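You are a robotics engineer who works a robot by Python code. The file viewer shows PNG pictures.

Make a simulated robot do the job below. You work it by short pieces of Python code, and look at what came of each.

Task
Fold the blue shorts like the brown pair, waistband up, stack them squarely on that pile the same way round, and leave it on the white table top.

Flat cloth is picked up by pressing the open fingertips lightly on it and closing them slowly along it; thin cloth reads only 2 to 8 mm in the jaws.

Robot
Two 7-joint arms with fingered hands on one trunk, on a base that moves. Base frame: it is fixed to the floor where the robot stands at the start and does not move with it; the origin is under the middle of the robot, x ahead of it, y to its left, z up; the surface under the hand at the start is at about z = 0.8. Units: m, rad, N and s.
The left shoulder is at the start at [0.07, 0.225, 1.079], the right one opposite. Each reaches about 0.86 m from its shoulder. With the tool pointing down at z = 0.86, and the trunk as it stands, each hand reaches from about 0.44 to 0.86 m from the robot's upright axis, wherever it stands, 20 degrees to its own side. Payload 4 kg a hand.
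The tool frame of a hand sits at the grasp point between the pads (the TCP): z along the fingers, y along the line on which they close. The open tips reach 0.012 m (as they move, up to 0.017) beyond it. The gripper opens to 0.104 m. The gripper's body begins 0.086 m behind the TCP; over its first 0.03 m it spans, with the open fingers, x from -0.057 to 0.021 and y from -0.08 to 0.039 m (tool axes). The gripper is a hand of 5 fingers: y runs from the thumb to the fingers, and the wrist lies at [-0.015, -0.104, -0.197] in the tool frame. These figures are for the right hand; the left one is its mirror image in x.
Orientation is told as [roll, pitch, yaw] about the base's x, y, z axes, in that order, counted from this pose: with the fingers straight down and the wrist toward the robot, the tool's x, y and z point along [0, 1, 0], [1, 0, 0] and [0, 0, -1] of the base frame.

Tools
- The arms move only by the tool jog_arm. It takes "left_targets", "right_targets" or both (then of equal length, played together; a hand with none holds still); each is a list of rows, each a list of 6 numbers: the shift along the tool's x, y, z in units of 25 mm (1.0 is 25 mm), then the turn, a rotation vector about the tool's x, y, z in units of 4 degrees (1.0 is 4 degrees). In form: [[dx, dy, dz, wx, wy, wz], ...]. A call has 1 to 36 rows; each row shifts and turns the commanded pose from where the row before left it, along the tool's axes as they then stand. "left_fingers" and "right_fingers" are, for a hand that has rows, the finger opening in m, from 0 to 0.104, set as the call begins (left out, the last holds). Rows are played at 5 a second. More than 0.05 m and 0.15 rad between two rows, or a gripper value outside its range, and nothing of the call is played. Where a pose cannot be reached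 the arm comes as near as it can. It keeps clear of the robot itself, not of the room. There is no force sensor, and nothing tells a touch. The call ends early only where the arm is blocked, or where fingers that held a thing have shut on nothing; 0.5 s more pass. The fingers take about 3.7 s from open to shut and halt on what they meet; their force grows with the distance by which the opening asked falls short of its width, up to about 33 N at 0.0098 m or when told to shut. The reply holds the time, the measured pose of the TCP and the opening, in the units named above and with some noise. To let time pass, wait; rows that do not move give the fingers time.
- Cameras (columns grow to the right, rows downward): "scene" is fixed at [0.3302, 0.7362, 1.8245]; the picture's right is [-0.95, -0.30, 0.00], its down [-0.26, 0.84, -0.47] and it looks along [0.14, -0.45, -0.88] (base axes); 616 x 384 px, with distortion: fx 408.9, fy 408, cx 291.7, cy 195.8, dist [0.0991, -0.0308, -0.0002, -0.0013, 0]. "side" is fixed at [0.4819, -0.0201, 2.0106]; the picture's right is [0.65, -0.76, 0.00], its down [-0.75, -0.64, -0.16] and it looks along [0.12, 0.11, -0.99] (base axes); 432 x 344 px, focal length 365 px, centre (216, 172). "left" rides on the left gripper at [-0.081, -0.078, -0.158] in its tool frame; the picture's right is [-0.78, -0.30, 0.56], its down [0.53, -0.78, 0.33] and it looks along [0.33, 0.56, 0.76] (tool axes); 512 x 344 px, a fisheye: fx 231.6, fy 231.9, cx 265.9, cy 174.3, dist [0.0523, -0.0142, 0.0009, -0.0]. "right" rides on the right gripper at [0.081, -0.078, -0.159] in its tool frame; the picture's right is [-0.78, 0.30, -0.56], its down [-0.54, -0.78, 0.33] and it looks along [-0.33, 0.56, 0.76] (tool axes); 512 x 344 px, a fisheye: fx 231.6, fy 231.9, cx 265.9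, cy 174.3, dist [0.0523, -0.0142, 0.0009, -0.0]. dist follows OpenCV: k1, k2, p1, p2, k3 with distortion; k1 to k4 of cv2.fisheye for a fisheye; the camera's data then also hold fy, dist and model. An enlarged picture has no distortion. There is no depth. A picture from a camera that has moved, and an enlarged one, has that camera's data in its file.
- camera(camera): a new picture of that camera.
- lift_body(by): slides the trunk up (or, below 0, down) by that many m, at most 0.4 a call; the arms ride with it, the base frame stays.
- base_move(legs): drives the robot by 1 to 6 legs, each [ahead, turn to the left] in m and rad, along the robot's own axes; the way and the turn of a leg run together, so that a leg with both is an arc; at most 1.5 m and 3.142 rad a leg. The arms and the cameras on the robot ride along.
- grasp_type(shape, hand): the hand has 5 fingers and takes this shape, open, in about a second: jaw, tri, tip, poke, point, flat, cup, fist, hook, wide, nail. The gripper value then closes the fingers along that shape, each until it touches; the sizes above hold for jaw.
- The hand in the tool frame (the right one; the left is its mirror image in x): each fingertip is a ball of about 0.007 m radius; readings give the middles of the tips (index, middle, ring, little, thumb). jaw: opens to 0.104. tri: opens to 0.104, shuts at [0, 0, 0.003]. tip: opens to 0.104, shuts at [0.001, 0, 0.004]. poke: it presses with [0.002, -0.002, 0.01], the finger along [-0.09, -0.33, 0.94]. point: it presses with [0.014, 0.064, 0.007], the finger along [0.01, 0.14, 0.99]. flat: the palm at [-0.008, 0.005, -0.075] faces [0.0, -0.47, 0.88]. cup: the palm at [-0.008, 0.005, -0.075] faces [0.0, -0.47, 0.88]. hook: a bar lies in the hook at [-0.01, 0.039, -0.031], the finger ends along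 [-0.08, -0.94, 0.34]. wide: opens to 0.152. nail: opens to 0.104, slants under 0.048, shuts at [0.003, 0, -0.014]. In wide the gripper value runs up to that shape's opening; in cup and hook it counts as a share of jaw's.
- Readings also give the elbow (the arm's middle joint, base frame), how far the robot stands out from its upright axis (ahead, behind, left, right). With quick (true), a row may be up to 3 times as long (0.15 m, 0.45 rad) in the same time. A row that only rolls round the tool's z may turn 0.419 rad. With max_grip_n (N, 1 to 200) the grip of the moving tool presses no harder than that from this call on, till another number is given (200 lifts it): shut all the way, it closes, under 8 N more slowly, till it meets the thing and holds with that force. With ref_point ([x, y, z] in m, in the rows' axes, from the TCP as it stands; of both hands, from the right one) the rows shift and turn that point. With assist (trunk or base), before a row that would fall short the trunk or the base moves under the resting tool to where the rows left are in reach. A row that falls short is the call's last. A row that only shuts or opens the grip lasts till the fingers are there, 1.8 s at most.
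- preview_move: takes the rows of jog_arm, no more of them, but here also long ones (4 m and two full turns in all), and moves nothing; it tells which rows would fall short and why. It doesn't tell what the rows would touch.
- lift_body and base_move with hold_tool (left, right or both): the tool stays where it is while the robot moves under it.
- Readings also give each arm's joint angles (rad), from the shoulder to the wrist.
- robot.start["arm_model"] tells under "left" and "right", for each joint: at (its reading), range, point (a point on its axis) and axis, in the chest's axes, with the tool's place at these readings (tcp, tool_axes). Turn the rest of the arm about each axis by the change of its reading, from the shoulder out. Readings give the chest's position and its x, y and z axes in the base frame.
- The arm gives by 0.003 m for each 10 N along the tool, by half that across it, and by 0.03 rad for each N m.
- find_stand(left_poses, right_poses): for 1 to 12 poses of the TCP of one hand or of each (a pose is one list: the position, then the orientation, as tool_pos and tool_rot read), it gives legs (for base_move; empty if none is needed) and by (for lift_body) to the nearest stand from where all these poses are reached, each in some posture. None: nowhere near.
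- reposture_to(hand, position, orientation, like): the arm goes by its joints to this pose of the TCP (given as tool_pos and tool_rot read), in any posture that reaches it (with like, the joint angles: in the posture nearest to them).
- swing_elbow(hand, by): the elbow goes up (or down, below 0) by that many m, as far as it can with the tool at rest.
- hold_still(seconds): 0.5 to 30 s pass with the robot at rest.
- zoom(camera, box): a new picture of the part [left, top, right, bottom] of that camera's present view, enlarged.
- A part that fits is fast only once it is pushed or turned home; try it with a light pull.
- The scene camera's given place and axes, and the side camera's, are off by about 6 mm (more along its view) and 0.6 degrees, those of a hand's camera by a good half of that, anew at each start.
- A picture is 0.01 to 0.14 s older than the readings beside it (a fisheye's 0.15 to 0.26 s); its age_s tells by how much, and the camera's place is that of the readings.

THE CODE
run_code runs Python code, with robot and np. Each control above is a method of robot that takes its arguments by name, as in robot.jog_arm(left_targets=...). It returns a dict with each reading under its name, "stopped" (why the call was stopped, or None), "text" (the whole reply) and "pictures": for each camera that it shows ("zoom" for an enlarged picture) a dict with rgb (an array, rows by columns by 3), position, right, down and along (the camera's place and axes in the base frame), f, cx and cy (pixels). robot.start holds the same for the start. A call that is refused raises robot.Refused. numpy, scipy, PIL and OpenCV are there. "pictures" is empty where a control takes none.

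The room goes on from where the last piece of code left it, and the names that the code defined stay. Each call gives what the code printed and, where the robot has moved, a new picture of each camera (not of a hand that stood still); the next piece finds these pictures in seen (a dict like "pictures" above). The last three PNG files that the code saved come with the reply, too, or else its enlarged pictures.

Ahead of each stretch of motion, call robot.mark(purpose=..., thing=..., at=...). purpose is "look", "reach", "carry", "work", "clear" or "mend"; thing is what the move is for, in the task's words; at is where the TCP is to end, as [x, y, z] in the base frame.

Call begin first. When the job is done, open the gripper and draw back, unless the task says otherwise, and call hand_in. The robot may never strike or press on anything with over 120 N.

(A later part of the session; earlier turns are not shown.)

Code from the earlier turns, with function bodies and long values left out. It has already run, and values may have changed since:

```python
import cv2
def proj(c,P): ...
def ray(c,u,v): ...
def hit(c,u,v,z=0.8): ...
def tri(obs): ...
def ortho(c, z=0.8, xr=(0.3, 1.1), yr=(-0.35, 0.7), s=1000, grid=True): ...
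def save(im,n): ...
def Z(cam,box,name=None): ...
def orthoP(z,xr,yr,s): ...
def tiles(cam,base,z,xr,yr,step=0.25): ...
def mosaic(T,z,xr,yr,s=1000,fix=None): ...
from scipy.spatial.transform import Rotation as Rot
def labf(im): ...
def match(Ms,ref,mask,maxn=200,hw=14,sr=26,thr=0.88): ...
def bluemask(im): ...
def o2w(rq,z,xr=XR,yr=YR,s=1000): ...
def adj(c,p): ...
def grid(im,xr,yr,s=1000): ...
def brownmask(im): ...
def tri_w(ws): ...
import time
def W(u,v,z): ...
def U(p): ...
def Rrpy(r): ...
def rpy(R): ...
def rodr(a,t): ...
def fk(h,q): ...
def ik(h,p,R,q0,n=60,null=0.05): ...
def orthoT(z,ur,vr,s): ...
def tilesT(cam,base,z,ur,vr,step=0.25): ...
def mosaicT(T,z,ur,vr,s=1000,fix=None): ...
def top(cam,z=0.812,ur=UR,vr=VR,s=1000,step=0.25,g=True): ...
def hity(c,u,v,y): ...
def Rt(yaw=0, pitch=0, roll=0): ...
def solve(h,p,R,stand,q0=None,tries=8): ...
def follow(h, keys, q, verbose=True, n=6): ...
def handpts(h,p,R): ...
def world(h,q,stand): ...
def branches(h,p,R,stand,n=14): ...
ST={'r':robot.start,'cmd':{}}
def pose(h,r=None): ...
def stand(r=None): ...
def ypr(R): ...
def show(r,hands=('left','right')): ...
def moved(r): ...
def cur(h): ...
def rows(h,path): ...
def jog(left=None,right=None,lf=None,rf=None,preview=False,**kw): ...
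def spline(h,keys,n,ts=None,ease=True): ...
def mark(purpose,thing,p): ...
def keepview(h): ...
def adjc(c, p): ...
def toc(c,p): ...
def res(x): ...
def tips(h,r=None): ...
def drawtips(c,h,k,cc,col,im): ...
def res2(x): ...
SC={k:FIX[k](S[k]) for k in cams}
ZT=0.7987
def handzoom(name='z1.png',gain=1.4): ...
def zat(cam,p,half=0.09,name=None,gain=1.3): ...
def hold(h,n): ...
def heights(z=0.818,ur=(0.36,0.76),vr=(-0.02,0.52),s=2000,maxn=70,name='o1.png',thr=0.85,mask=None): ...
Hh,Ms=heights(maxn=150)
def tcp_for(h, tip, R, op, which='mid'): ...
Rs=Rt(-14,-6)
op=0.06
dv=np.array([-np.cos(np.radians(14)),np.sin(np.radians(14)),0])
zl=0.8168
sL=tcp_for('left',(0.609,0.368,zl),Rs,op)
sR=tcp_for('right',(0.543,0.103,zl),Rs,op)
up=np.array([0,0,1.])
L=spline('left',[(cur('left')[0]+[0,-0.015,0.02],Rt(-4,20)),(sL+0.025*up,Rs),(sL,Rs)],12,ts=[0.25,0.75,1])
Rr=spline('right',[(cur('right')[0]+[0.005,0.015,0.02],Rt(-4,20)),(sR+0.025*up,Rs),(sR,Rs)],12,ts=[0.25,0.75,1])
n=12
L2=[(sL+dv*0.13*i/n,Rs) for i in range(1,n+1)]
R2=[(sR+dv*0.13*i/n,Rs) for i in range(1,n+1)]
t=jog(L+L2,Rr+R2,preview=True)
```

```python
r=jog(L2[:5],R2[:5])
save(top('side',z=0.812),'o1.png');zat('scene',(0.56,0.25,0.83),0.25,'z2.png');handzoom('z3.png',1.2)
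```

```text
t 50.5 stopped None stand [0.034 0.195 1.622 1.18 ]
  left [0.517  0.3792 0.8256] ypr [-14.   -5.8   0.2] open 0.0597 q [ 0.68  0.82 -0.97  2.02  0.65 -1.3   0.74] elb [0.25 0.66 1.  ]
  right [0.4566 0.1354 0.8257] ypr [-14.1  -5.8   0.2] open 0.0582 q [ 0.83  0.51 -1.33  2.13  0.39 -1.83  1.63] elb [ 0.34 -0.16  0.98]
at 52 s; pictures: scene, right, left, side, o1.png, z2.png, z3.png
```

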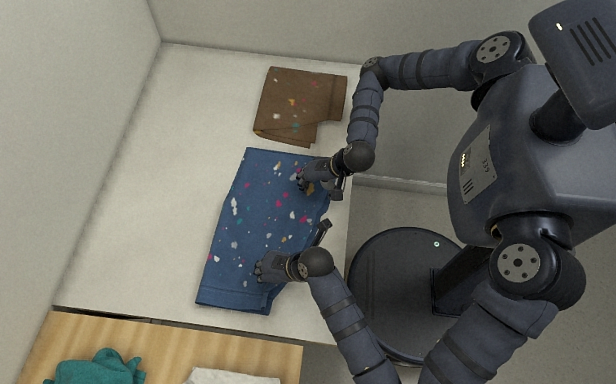

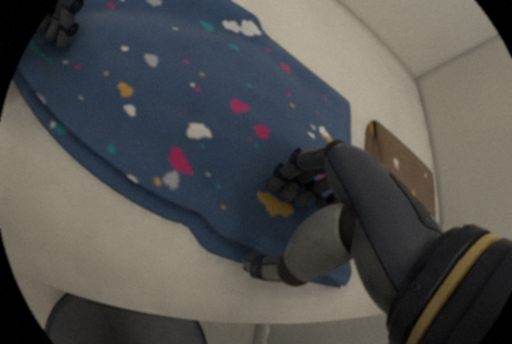

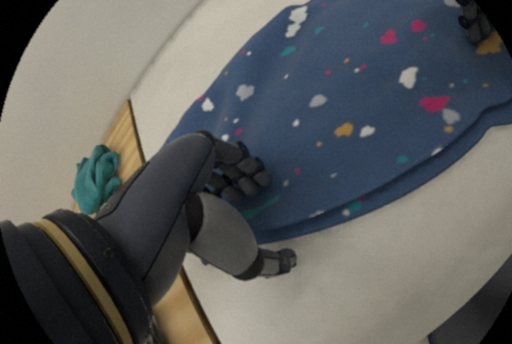

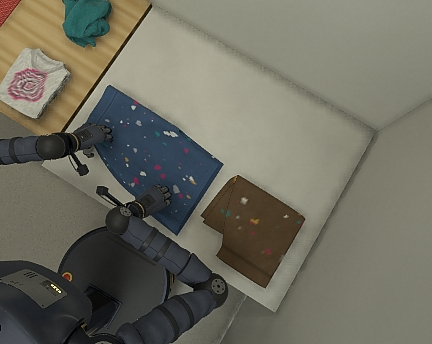

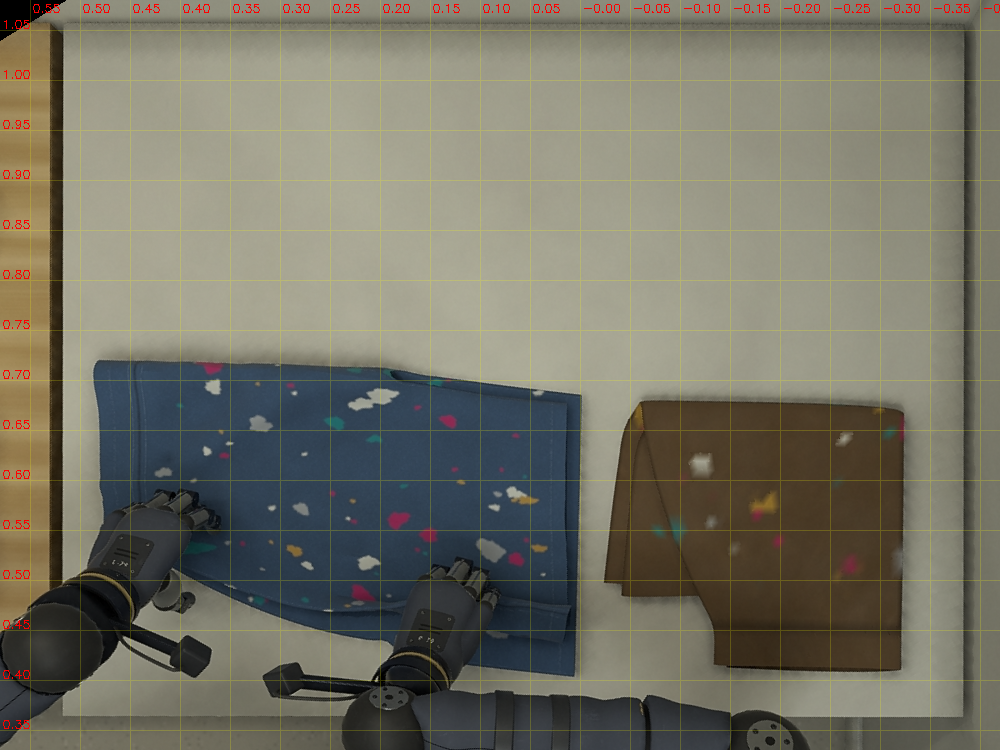

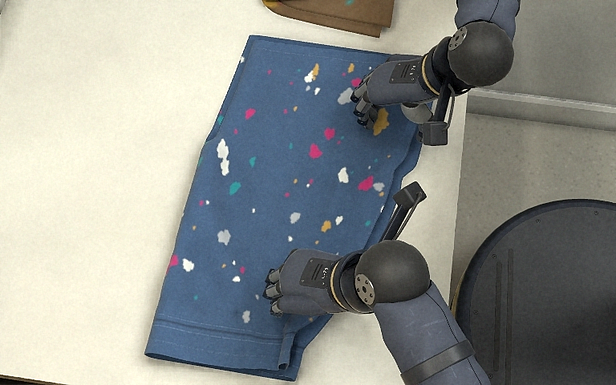

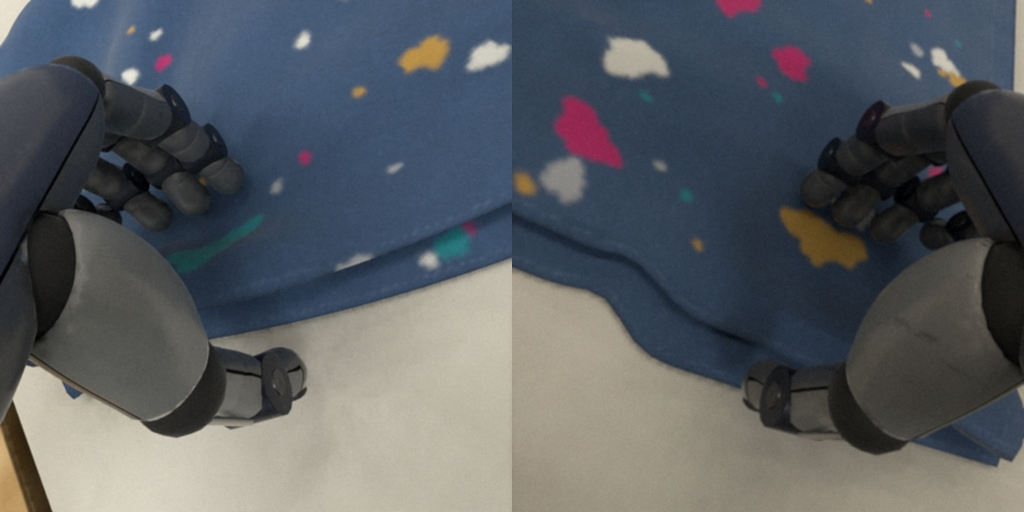

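```python
zat('scene',(0.56,0.46,0.82),0.055,'z1.png');zat('side',(0.46,0.04,0.82),0.06,'z2.png',1.6)
a=Z('right',[270,230,380,344])['rgb'];b=Z('left',[150,210,260,320])['rgb'];save(np.clip(np.hstack([b,a])*1.5,0,255).astype(np.uint8),'z3.png')
```

```text
at 52 s; pictures: z1.png, z2.png, z3.png
```

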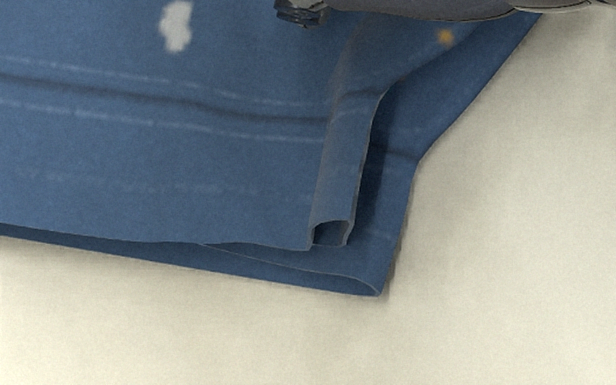

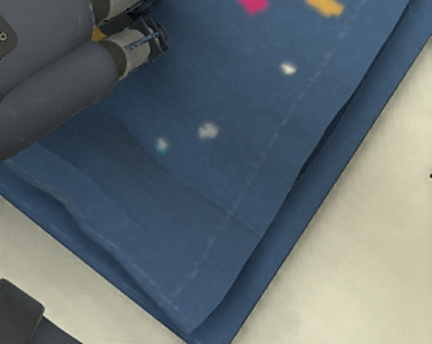

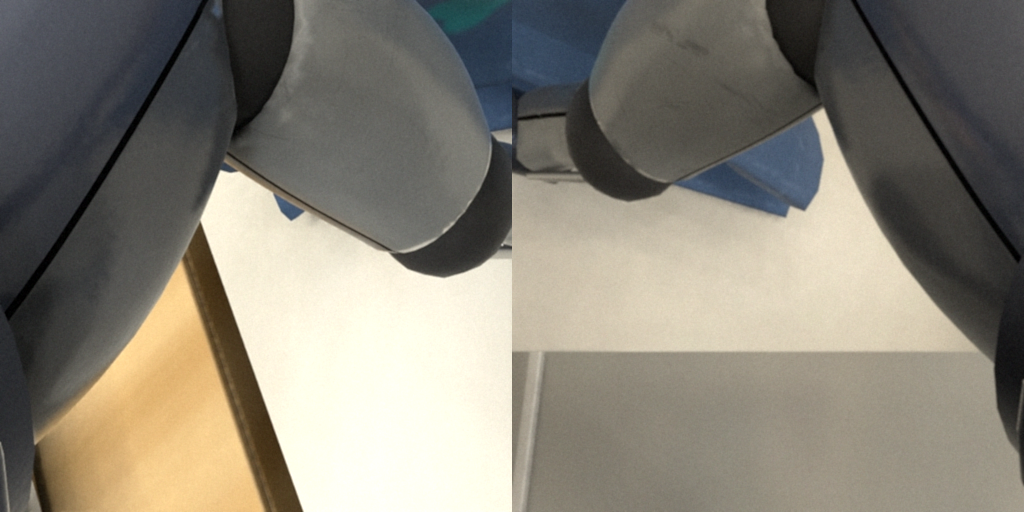

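```python
Hh,Ms=heights(z=0.812,maxn=120);save(grid(Ms['scene'],(0.36,0.76),(-0.02,0.52),2000),'o2.png');zat('scene',(0.56,0.46,0.82),0.055,'z3.png')
```

```text
at 52 s; pictures: o1.png, o2.png, z3.png
```

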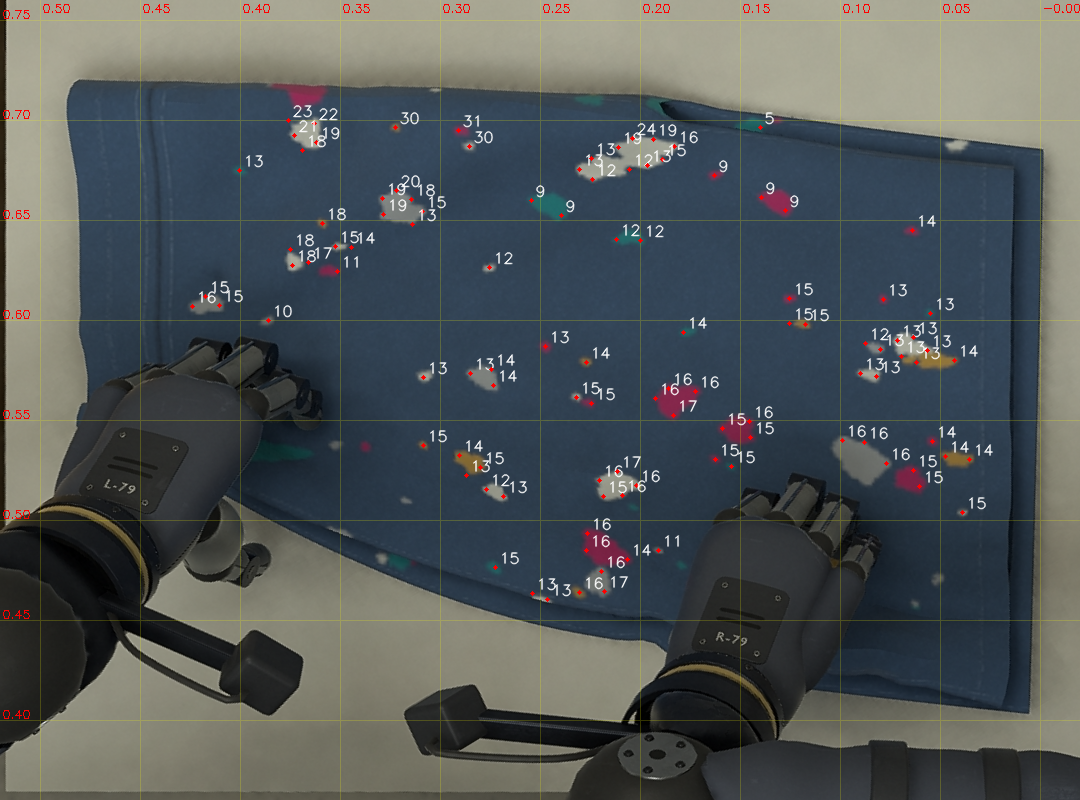

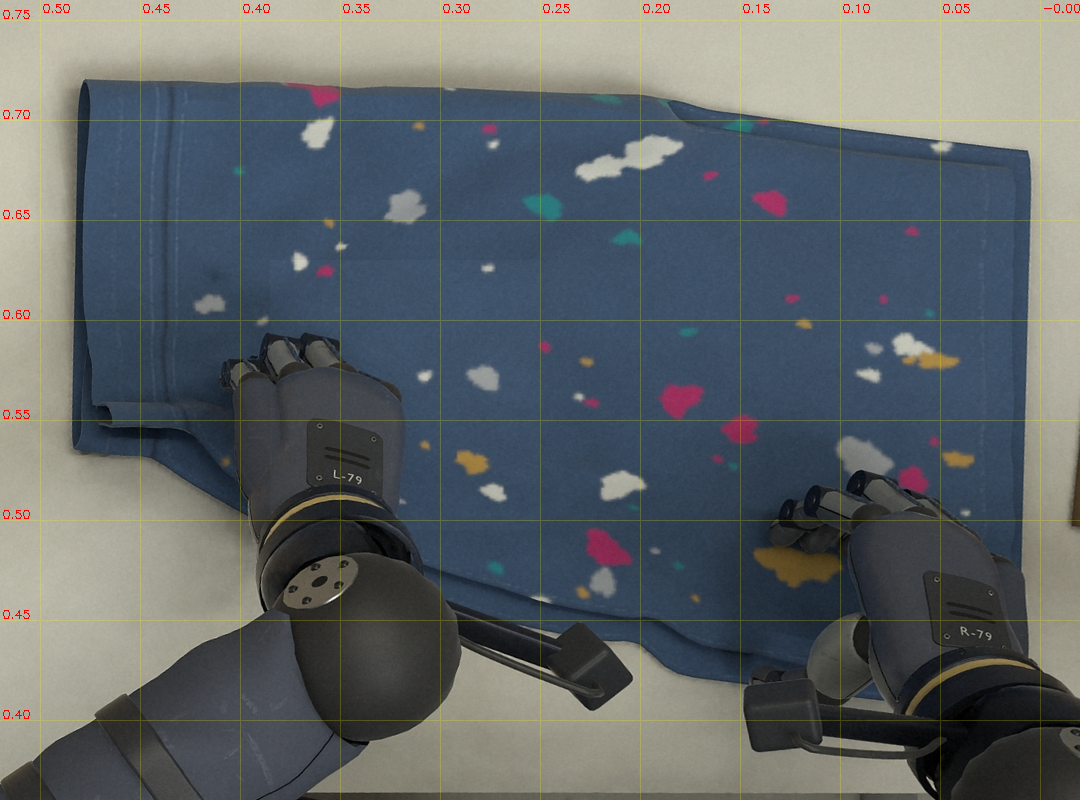

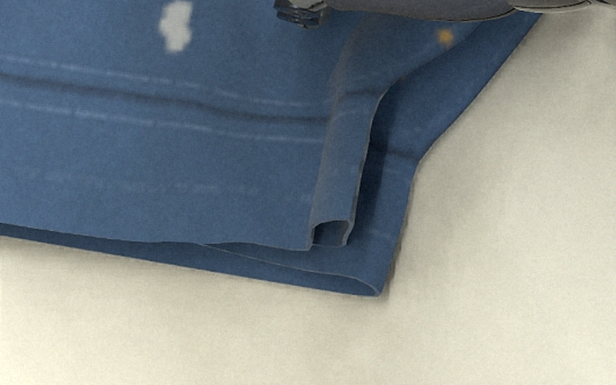

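```python
qL0=np.array(ST['r']['left_joint angles']);qR0=np.array(ST['r']['right_joint angles'])
for st in [(0.17,0.2,1.6,1.22),(0.20,0.2,1.6,1.25),(0.15,0.2,12,1.22)]:
    print(st)
    for h,q,u,y,pt in[('right',qR0,0.69,80,1),('left',qL0,0.56,-85,-0.5)]:
        p,R=pose(h);p=p+[st[0]-0.034,0,0.1]
        keys=[(p,R,st),((u,0.465,0.82),Rt(y),st),((u,0.25,1.035),Rt(y,10*pt),st),((u,0.03,0.84),Rt(y,30*pt),st),((u,0.0,0.84),Rt(y,-5*pt),st)]
        follow(h,keys,q)
```

```text
(0.17, 0.2, 1.6, 1.22)
   right [0.69  0.465 0.82 ] err 0.0000 marg 0.06 [ 1.   -0.35 -1.2   0.67  1.13 -0.89 -0.55] elbow [0.5  0.11 1.06]
   right [0.69  0.25  1.035] err 0.0000 marg 0.83 [ 1.19  0.46 -1.08  1.69  1.47 -1.12 -0.29] elbow [ 0.54 -0.14  1.12]
   right [0.69 0.03 0.84] err 0.0000 marg 0.73 [ 0.34  0.58 -0.28  1.39  1.77 -1.28 -1.4 ] elbow [ 0.36 -0.2   0.96]
   right [0.69 0.   0.84] err 0.0000 marg 0.82 [ 0.76  0.82 -0.92  1.57  1.48 -1.19 -0.88] elbow [ 0.42 -0.25  1.06]
   left [0.56  0.465 0.82 ] err 0.0000 marg 0.65 [ 0.37  1.1  -0.74  1.86  1.64 -1.07 -1.12] elbow [0.3  0.72 1.08]
   left [0.56  0.25  1.035] err 0.0000 marg 0.39 [ 1.35  0.69 -1.25  2.13  1.58 -1.25 -0.11] elbow [0.49 0.63 1.17]
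   left [0.56 0.03 0.84] err 0.0000 marg 0.32 [ 1.03 -0.09 -1.48  1.43  1.03 -1.24 -0.04] elbow [0.52 0.39 1.05]
   left [0.56 0.   0.84] err 0.0000 marg 0.40 [ 0.86 -0.   -1.36  1.51  0.93 -1.01 -0.14] elbow [0.49 0.41 1.01]
(0.2, 0.2, 1.6, 1.25)
   right [0.69  0.465 0.82 ] err 0.0000 marg 0.10 [ 0.91 -0.31 -1.24  0.78  1.04 -0.86 -0.46] elbow [0.52 0.1  1.07]
   right [0.69  0.25  1.035] err 0.0000 marg 0.71 [ 1.11  0.5  -1.11  1.8   1.39 -1.07 -0.23] elbow [ 0.55 -0.16  1.13]
   right [0.69 0.03 0.84] err 0.0000 marg 0.75 [ 0.23  0.58 -0.25  1.43  1.76 -1.26 -1.46] elbow [ 0.36 -0.2   0.98]
   right [0.69 0.   0.84] err 0.0000 marg 0.87 [ 0.65  0.85 -0.9   1.64  1.43 -1.12 -0.87] elbow [ 0.43 -0.26  1.07]
   left [0.56  0.465 0.82 ] err 0.0000 marg 0.62 [ 0.25  1.13 -0.74  1.89  1.61 -0.97 -1.16] elbow [0.31 0.72 1.11]
   left [0.56  0.25  1.035] err 0.0000 marg 0.28 [ 1.28  0.72 -1.28  2.24  1.47 -1.22 -0.04] elbow [0.51 0.64 1.18]
   left [0.56 0.03 0.84] err 0.0000 marg 0.32 [ 0.92 -0.08 -1.49  1.47  0.91 -1.24 -0.  ] elbow [0.53 0.39 1.05]
   left [0.56 0.   0.84] err 0.0000 marg 0.41 [ 0.75  0.   -1.37  1.55  0.82 -1.   -0.13] elbow [0.49 0.41 1.01]
(0.15, 0.2, 12, 1.22)
   right [0.69  0.465 0.82 ] err 0.0000 marg 0.33 [ 0.99 -0.07 -1.16  0.9   1.09 -0.91 -0.4 ] elbow [0.53 0.09 1.05]
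   right [0.69  0.25  1.035] err 0.0000 marg 0.73 [ 1.12  0.69 -0.98  1.79  1.48 -1.11 -0.26] elbow [ 0.54 -0.15  1.11]
   right [0.69 0.03 0.84] err 0.0000 marg 0.70 [ 0.14  0.65 -0.    1.44  1.78 -1.3  -1.41] elbow [ 0.36 -0.19  0.96]
   right [0.69 0.   0.84] err 0.0000 marg 0.87 [ 0.55  1.03 -0.72  1.64  1.53 -1.13 -0.88] elbow [ 0.43 -0.25  1.07]
   left [0.56  0.465 0.82 ] err 0.0000 marg 0.79 [ 0.68  0.81 -0.95  1.65  1.58 -1.22 -1.15] elbow [0.28 0.69 1.04]
   left [0.56  0.25  1.035] err 0.0000 marg 0.62 [ 1.38  0.43 -1.29  1.89  1.61 -1.27 -0.27] elbow [0.44 0.61 1.17]
   left [0.56 0.03 0.84] err 0.0000 marg 0.08 [ 1.01 -0.32 -1.47  1.16  1.07 -1.23 -0.26] elbow [0.45 0.37 1.06]
   left [0.56 0.   0.84] err 0.0000 marg 0.18 [ 0.88 -0.23 -1.39  1.26  1.06 -0.99 -0.36] elbow [0.43 0.39 1.02]
at 52 s; pictures: none, as the robot has not moved
```

```python
Rs2=Rt(-14,-6)
k=[(tcp_for('left',t_,Rs2,0.06),Rs2) for t_ in[(0.572,0.415,0.828),(0.578,0.452,0.8185),(0.545,0.456,0.8175),(0.515,0.459,0.8195)]]
k.append((np.array([0.45,0.47,0.88]),Rt(-30,0)))
mark('mend','blue shorts',k[-2][0])
L=spline('left',k,18,ts=[0.17,0.35,0.55,0.72,1],ease=False)
Rr=spline('right',[(cur('right')[0]+[0.005,0,0.03],Rt(-10,-4)),((0.53,0.15,0.90),Rt(45,0))],18,ts=[0.2,1])
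t=jog(L,Rr,preview=True)
if t.startswith('every row'):
    r=jog(L,Rr,lf=0.06,rf=0.036)
    time.sleep(1.0)
    zat('scene',(0.56,0.46,0.82),0.07,'z1.png');save(top('side',z=0.812),'o2.png')
```

```text
every row is in reach
left fingertips at the last pose, as now bent (base frame): [[0.401, 0.516, 0.877], [0.407, 0.532, 0.877], [0.413, 0.548, 0.881], [0.421, 0.56, 0.893], [0.333, 0.549, 0.878]]
right fingertips at the last pose, as now bent (base frame): [[0.515, 0.266, 0.897], [0.529, 0.256, 0.897], [0.543, 0.247, 0.901], [0.556, 0.239, 0.913], [0.476, 0.201, 0.898]]
t 55.7 stopped None stand [0.034 0.195 1.622 1.18 ]
  left [0.4494 0.4695 0.8814] ypr [-30.2  -0.    0.4] open 0.0599 q [ 0.53  1.37 -0.83  2.26  1.02 -0.86  0.38] elb [0.14 0.74 1.12]
  right [0.5293 0.1503 0.9009] ypr [45.2  0.1  0. ] open 0.0359 q [ 1.1   0.71 -1.27  2.01  0.94 -1.12  0.52] elb [ 0.35 -0.22  1.06]
at 56 s; pictures: scene, right, left, side, z1.png, o2.png
```

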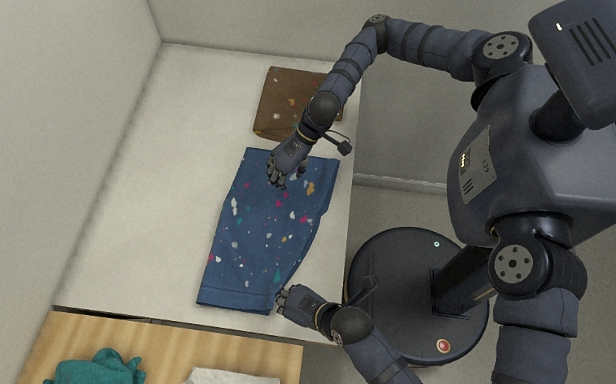

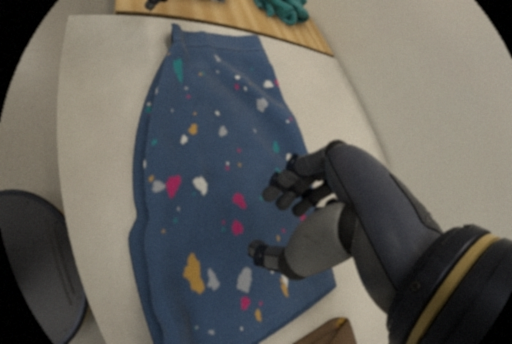

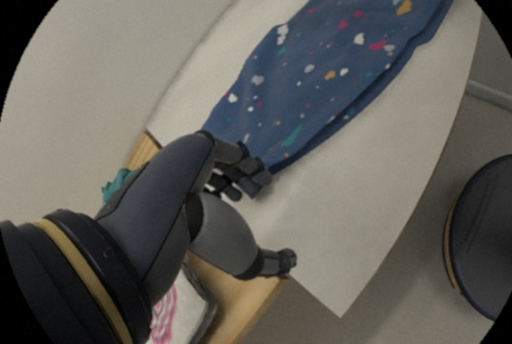

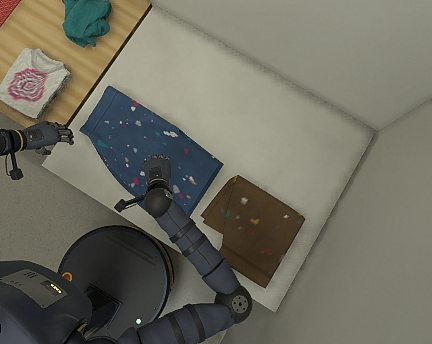

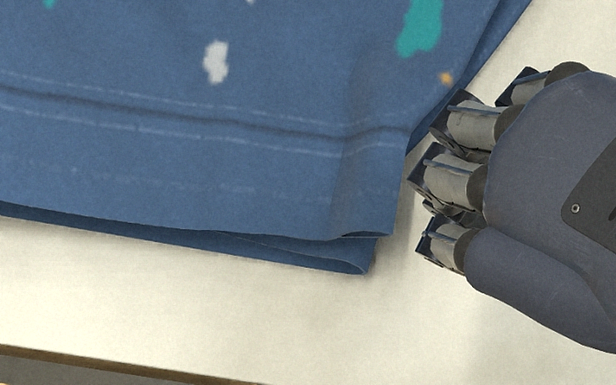

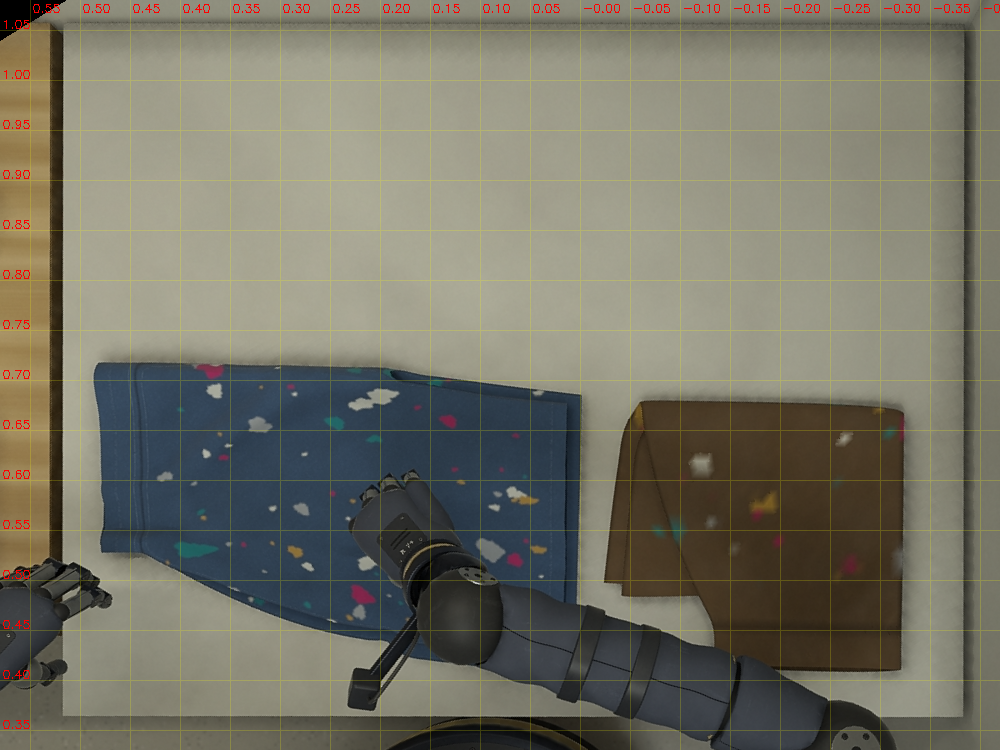

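```python
def rotabout(p,R,st,hd):
    Rz=Rot.from_euler('z',hd-st[2],degrees=True).as_matrix();o=np.array([st[0],st[1],0]);return o+Rz@(np.array(p)-o),Rz@R,(st[0],st[1],hd,st[3])
qL0=np.array(ST['r']['left_joint angles']);qR0=np.array(ST['r']['right_joint angles'])
for st,hd in [((0.18,0.205,6,1.24),-45),((0.18,0.205,6,1.24),-35)]:
    print(st,hd)
    for h,q,u,y,pt,uc,ve in[('right',qR0,0.69,80,1,0.68,-0.29),('left',qL0,0.56,-80,-0.5,0.48,-0.09)]:
        p,R=pose(h);p=p+[st[0]-0.034,0,0.06]
        keys=[(p,R,st),((u,0.465,0.82),Rt(y),st),((u,0.25,1.035),Rt(y,10*pt),st),((u,0.03,0.84),Rt(y,30*pt),st),((uc,0.24,0.82),Rt(y),st),((uc+0.02,0.17,1.09),Rt(y),st)]
        k=rotabout(keys[-1][0],keys[-1][1],st,hd);keys.append(k);s2=k[2]
        keys+=[((0.45,ve,1.07),Rt(y-90),s2),((0.655,ve,0.835),Rt(y-90),s2)]
        # follow in the body frame during the base turn
        q,_=follow(h,keys[:6],q);print('   turned',k[0].round(3));follow(h,keys[6:],q)
```

```text
(0.18, 0.205, 6, 1.24) -45
   right [0.69  0.465 0.82 ] err 0.0000 marg 0.21 [ 0.94 -0.19 -1.21  0.86  1.06 -0.88 -0.43] elbow [0.53 0.1  1.06]
   right [0.69  0.25  1.035] err 0.0000 marg 0.70 [ 1.11  0.59 -1.05  1.81  1.43 -1.08 -0.25] elbow [ 0.55 -0.15  1.12]
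   right [0.69 0.03 0.84] err 0.0000 marg 0.73 [ 0.19  0.61 -0.14  1.43  1.78 -1.28 -1.45] elbow [ 0.36 -0.19  0.98]
   right [0.68 0.24 0.82] err 0.0000 marg 0.86 [ 0.74  0.46 -1.08  1.56  1.12 -1.   -0.47] elbow [ 0.5  -0.12  1.02]
   right [0.7  0.17 1.09] err 0.0000 marg 0.72 [ 1.33  0.72 -1.1   1.79  1.63 -1.29 -0.29] elbow [ 0.55 -0.19  1.19]
   turned [ 0.48  -0.221  1.09 ]
   right [ 0.45 -0.29  1.07] err 0.0000 marg 0.57 [ 1.31  0.9  -1.15  1.94  1.25 -1.22  0.4 ] elbow [ 0.05 -0.33  1.19]
   right [ 0.655 -0.29   0.835] err 0.0000 marg 0.54 [ 0.99  0.14 -1.05  0.9   0.86 -0.86  0.02] elbow [ 0.25 -0.22  1.07]
   left [0.56  0.465 0.82 ] err 0.0000 marg 0.68 [ 0.42  1.   -0.81  1.84  1.54 -1.04 -1.04] elbow [0.29 0.71 1.07]
   left [0.56  0.25  1.035] err 0.0000 marg 0.39 [ 1.33  0.59 -1.31  2.12  1.47 -1.22 -0.01] elbow [0.48 0.63 1.18]
   left [0.56 0.03 0.84] err 0.0000 marg 0.22 [ 0.95 -0.18 -1.49  1.35  0.93 -1.23 -0.  ] elbow [0.5  0.38 1.06]
   left [0.48 0.24 0.82] err 0.0000 marg 0.39 [ 0.5   0.62 -1.21  2.12  0.84 -1.05 -0.25] elbow [0.35 0.63 1.  ]
   left [0.5  0.17 1.09] err 0.0000 marg 0.28 [ 1.52  0.4  -1.35  2.23  1.44 -1.15  0.36] elbow [0.52 0.58 1.23]
   turned [ 0.354 -0.066  1.09 ]
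   left [ 0.45 -0.09  1.07] err 0.0000 marg 0.57 [ 1.35  0.41 -1.21  1.77  1.91 -1.44 -0.84] elbow [0.68 0.18 1.18]
   left [ 0.655 -0.09   0.835] err 0.0000 marg 0.45 [ 0.99  0.38 -1.08  0.97  1.64 -1.56 -1.74] elbow [0.65 0.2  1.08]
(0.18, 0.205, 6, 1.24) -35
   right [0.69  0.465 0.82 ] err 0.0000 marg 0.21 [ 0.94 -0.19 -1.21  0.86  1.06 -0.88 -0.43] elbow [0.53 0.1  1.06]
   right [0.69  0.25  1.035] err 0.0000 marg 0.70 [ 1.11  0.59 -1.05  1.81  1.43 -1.08 -0.25] elbow [ 0.55 -0.15  1.12]
   right [0.69 0.03 0.84] err 0.0000 marg 0.73 [ 0.19  0.61 -0.14  1.43  1.78 -1.28 -1.45] elbow [ 0.36 -0.19  0.98]
   right [0.68 0.24 0.82] err 0.0000 marg 0.86 [ 0.74  0.46 -1.08  1.56  1.12 -1.   -0.47] elbow [ 0.5  -0.12  1.02]
   right [0.7  0.17 1.09] err 0.0000 marg 0.72 [ 1.33  0.72 -1.1   1.79  1.63 -1.29 -0.29] elbow [ 0.55 -0.19  1.19]
   turned [ 0.549 -0.163  1.09 ]
   right [ 0.45 -0.29  1.07] err 0.0000 marg 0.43 [ 1.19  1.18 -1.04  2.08  1.27 -1.21  0.44] elbow [ 0.05 -0.34  1.2 ]
   right [ 0.655 -0.29   0.835] err 0.0000 marg 0.82 [ 0.88  0.42 -0.98  1.17  0.8  -0.9   0.17] elbow [ 0.24 -0.26  1.05]
   left [0.56  0.465 0.82 ] err 0.0000 marg 0.68 [ 0.42  1.   -0.81  1.84  1.54 -1.04 -1.04] elbow [0.29 0.71 1.07]
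   left [0.56  0.25  1.035] err 0.0000 marg 0.39 [ 1.33  0.59 -1.31  2.12  1.47 -1.22 -0.01] elbow [0.48 0.63 1.18]
   left [0.56 0.03 0.84] err 0.0000 marg 0.22 [ 0.95 -0.18 -1.49  1.35  0.93 -1.23 -0.  ] elbow [0.5  0.38 1.06]
   left [0.48 0.24 0.82] err 0.0000 marg 0.39 [ 0.5   0.62 -1.21  2.12  0.84 -1.05 -0.25] elbow [0.35 0.63 1.  ]
   left [0.5  0.17 1.09] err 0.0000 marg 0.28 [ 1.52  0.4  -1.35  2.23  1.44 -1.15  0.36] elbow [0.52 0.58 1.23]
   turned [ 0.399 -0.031  1.09 ]
   left [ 0.45 -0.09  1.07] err 0.0000 marg 0.53 [ 1.39  0.18 -1.26  1.6   1.92 -1.47 -0.94] elbow [0.65 0.2  1.19]
   left [ 0.655 -0.09   0.835] err 0.0000 marg 0.39 [ 1.08  0.04 -1.07  0.6   1.53 -1.62 -1.91] elbow [0.61 0.18 1.09]
at 56 s; pictures: none, as the robot has not moved
```

```python
mark('reach','blue shorts waistband',(0.69,0.465,0.818))
moved(robot.lift_body(by=0.06))
moved(robot.base_move(legs=[[0.147,float(np.radians(4.5))]]))
Hh,Ms=heights(z=0.812,ur=(0.5,0.77),vr=(0.3,0.54),s=3000,maxn=60);save(grid(Ms['scene'],(0.5,0.77),(0.3,0.54),3000),'o2.png')
RL=Rt(-85,0);RR=Rt(85,0)
L=spline('left',[((0.565,0.465,0.86),RL)],14);Rr=spline('right',[((0.69,0.465,0.86),RR)],14)
jog(L+[((0.565,0.465,0.818),RL)],Rr+[((0.69,0.465,0.818),RR)],preview=True)
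```

```text
t 57.0 stopped None stand [0.034 0.195 1.622 1.24 ]
  left [0.449  0.47   0.9404] ypr [-30.2  -0.1   0.3] open 0.0599 q [ 0.55  1.37 -0.86  2.26  1.02 -0.85  0.38] elb [0.14 0.74 1.18]
  right [0.5293 0.1503 0.9602] ypr [45.1 -0.   0. ] open 0.0359 q [ 1.1   0.71 -1.28  2.01  0.93 -1.12  0.52] elb [ 0.35 -0.22  1.13]
t 58.5 stopped None stand [0.182 0.206 6.263 1.24 ]
  left [0.5699 0.5124 0.9423] ypr [-25.5   0.1   0.4] open 0.0599 q [ 0.55  1.37 -0.85  2.26  1.02 -0.85  0.38] elb [0.24 0.76 1.18]
  right [0.6757 0.2004 0.9624] ypr [49.8  0.2 -0.2] open 0.036 q [ 1.1   0.71 -1.28  2.01  0.93 -1.12  0.52] elb [ 0.53 -0.18  1.13]
every row is in reach
left fingertips at the last pose, as now bent (base frame): [[0.489, 0.512, 0.813], [0.505, 0.516, 0.813], [0.522, 0.52, 0.817], [0.536, 0.521, 0.829], [0.476, 0.586, 0.814]]
right fingertips at the last pose, as now bent (base frame): [[0.601, 0.594, 0.812], [0.618, 0.595, 0.812], [0.634, 0.597, 0.816], [0.65, 0.599, 0.828], [0.611, 0.544, 0.813]]
at 58 s; pictures: scene, right, left, side, o1.png, o2.png
```

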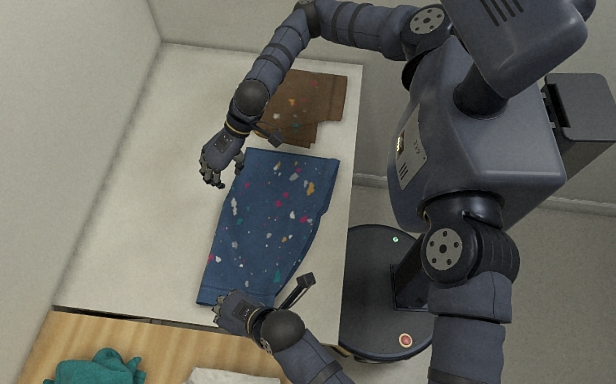

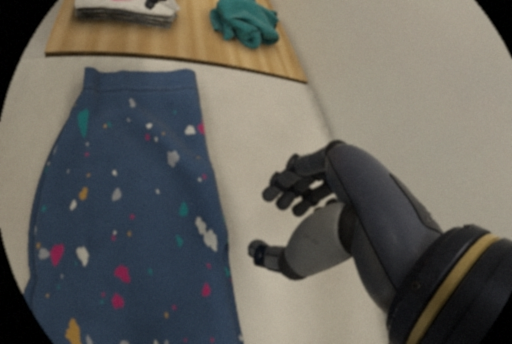

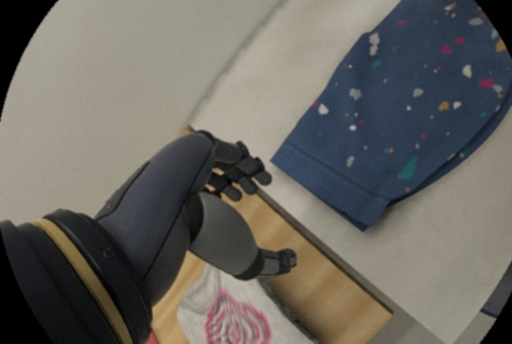

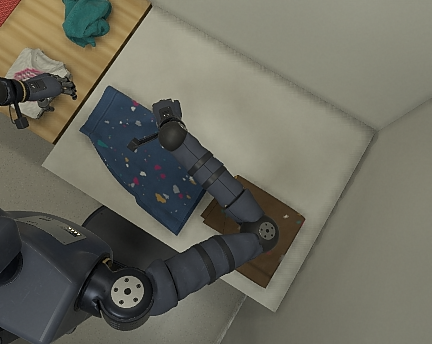

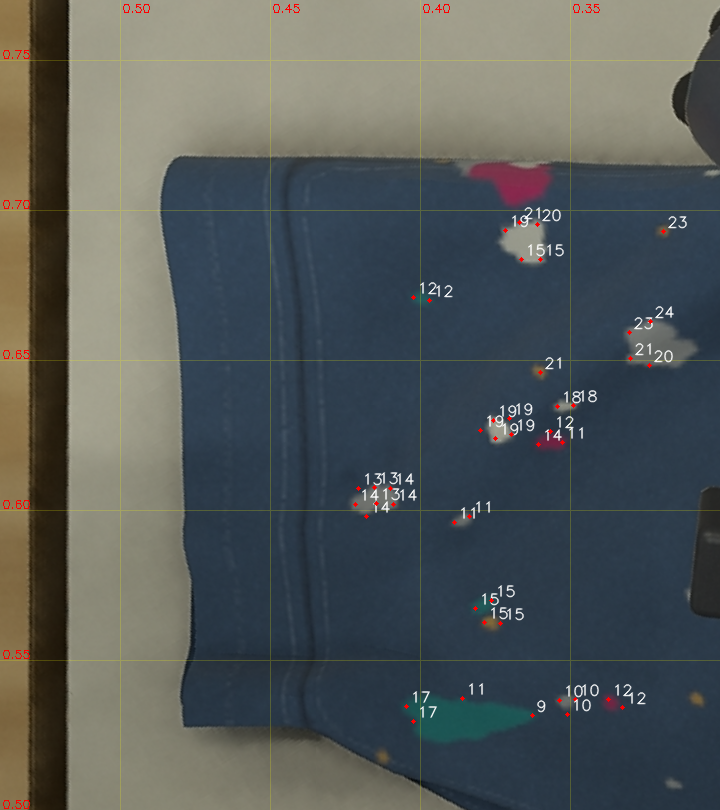

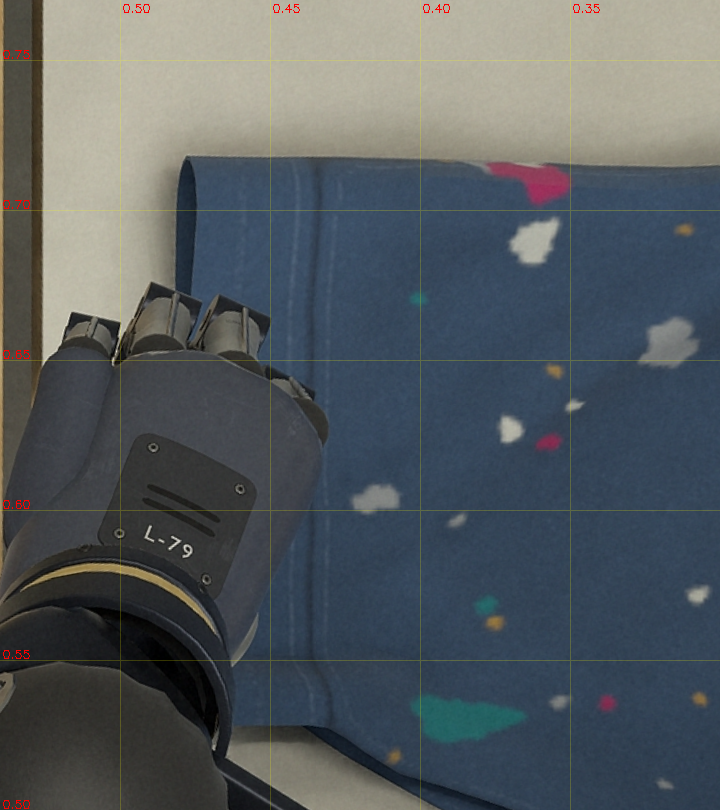

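```python
def pinch_pose(h,u,v,yaw,tilt,op,zout,roll=0):
    # right: fingers are the outer digit; left: the thumb is. tilt lowers the outer digit.
    R=Rt(yaw,-tilt if h=='right' else tilt,roll)
    loc=np.array([-0.011,op/2+0.007,0.0043]) if h=='right' else np.array([0,-op/2-0.007,0.003])
    p=np.array([u,v,0.])-R@np.array([0,0,0.0035]);p[2]=zout-(R@loc)[2]
    return p,R
op=0.042
gL=pinch_pose('left',0.558,0.463,-87,8,op,0.8047);gR=pinch_pose('right',0.684,0.463,87,6,op,0.8047)
print(gL[0],gR[0])
L=spline('left',[(gL[0]+[0,0.005,0.05],gL[1]),(gL[0]+[0,0,0.02],gL[1]),gL],20,ts=[0.6,0.8,1]);Rr=spline('right',[(gR[0]+[0,-0.015,0.055],gR[1]),(gR[0]+[0,0,0.02],gR[1]),gR],20,ts=[0.6,0.8,1])
t=jog(L,Rr,preview=True)
if t.startswith('every row'):
    r=jog(L,Rr,lf=op,rf=op)
    print([U(p).round(4) for p in tips('left')],[U(p).round(4) for p in tips('right')])
    handzoom('z1.png');zat('scene',(0.63,0.47,0.82),0.1,'z2.png')
```

```text
[0.558  0.4635 0.8116] [0.684  0.4634 0.8119]
every row is in reach
left fingertips at the last pose, as now bent (base frame): [[0.481, 0.509, 0.812], [0.497, 0.513, 0.812], [0.514, 0.517, 0.816], [0.528, 0.519, 0.828], [0.471, 0.583, 0.802]]
right fingertips at the last pose, as now bent (base frame): [[0.595, 0.59, 0.804], [0.612, 0.592, 0.804], [0.628, 0.595, 0.807], [0.643, 0.599, 0.819], [0.606, 0.542, 0.81]]
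t 62.9 stopped None stand [0.182 0.206 6.148 1.241]
  left [0.5605 0.4642 0.8156] ypr [-87.2   7.6   0. ] open 0.0434 q [ 0.52  1.01 -0.95  1.7   1.82 -1.02 -1.36] elb [0.3  0.72 1.08]
  right [0.6861 0.4641 0.8143] ypr [86.8 -5.6  0. ] open 0.0424 q [ 1.08 -0.26 -1.44  0.68  1.37 -0.88 -0.58] elb [0.54 0.12 1.09]
[array([0.5556, 0.436 , 0.8154]), array([0.5728, 0.4352, 0.8155]), array([0.5903, 0.437 , 0.8197]), array([0.6046, 0.4376, 0.8315]), array([0.5599, 0.4928, 0.8084])] [array([0.6812, 0.4915, 0.8084]), array([0.698 , 0.4908, 0.8081]), array([0.7157, 0.4914, 0.8118]), array([0.7312, 0.4925, 0.8229]), array([0.684 , 0.4346, 0.8143])]
at 63 s; pictures: scene, right, left, side, z1.png, z2.png
```

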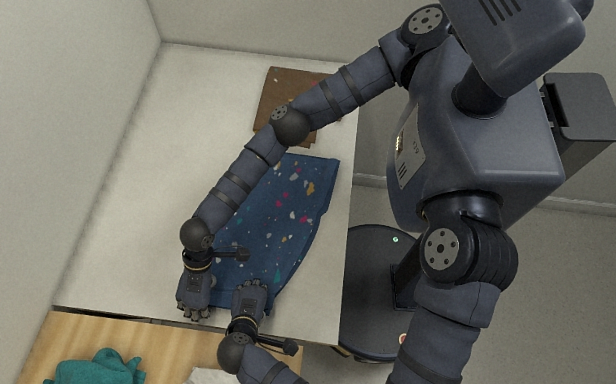

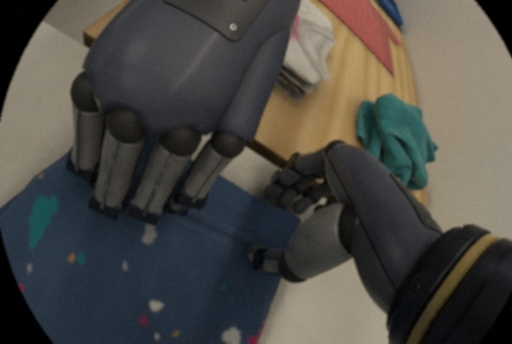

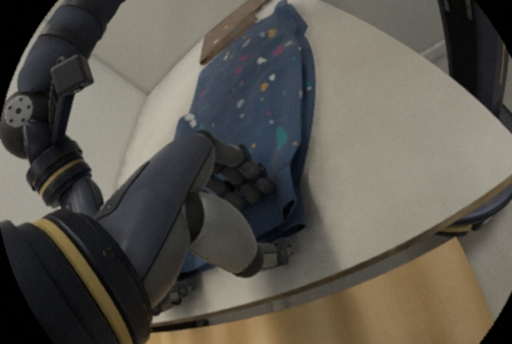

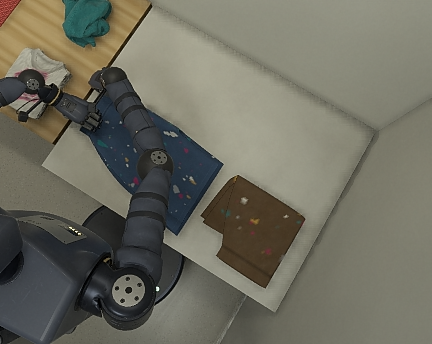

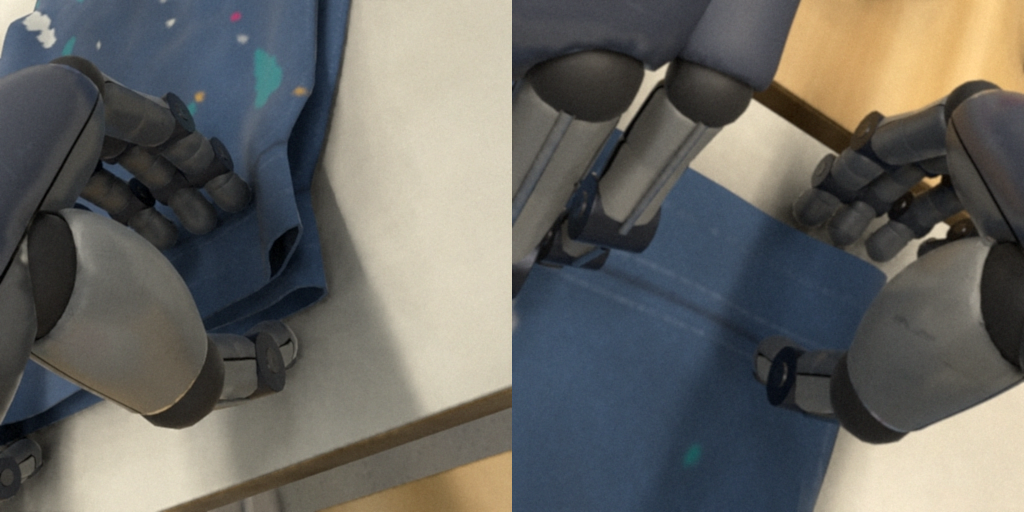

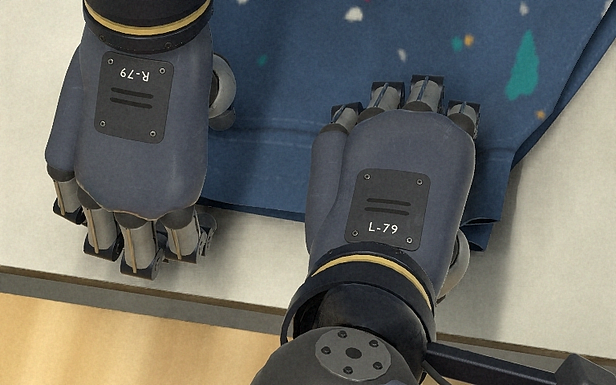

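```python
n=9;L=[];Rr=[]
for i in range(1,n+1):
    o=max(op-0.0056*i,0.002);f=1-o/op
    L.append(pinch_pose('left',0.558,0.463,-87,8+5*f,o,0.806));Rr.append(pinch_pose('right',0.684,0.463,87,6+5*f,o,0.806))
r=jog(L,Rr,lf=0.0,rf=0.0)
print([U(p).round(4) for p in tips('left')],[U(p).round(4) for p in tips('right')])
handzoom('z1.png');zat('scene',(0.63,0.47,0.82),0.1,'z2.png');save(top('side',z=0.812),'o3.png')
```

```text
t 65.2 stopped None stand [0.182 0.206 6.148 1.24 ]
  left [0.5622 0.4633 0.8162] ypr [-87.   12.9   0.3] open 0.0 q [ 0.48  1.01 -0.9   1.66  1.94 -1.03 -1.48] elb [0.29 0.72 1.08]
  right [0.6849 0.4654 0.8137] ypr [87.  -9.9 -0.1] open 0.0 q [ 1.12 -0.33 -1.52  0.57  1.42 -0.92 -0.58] elb [0.53 0.14 1.11]
[array([0.5568, 0.4603, 0.8127]), array([0.5739, 0.4616, 0.8134]), array([0.5897, 0.4649, 0.8152]), array([0.6038, 0.4664, 0.8284]), array([0.5645, 0.4717, 0.8115])] [array([0.6792, 0.4684, 0.8095]), array([0.6953, 0.4645, 0.8091]), array([0.7128, 0.4642, 0.8136]), array([0.7276, 0.4657, 0.8258]), array([0.6837, 0.4469, 0.8124])]
at 66 s; pictures: scene, right, left, side, z1.png, z2.png, o3.png
```

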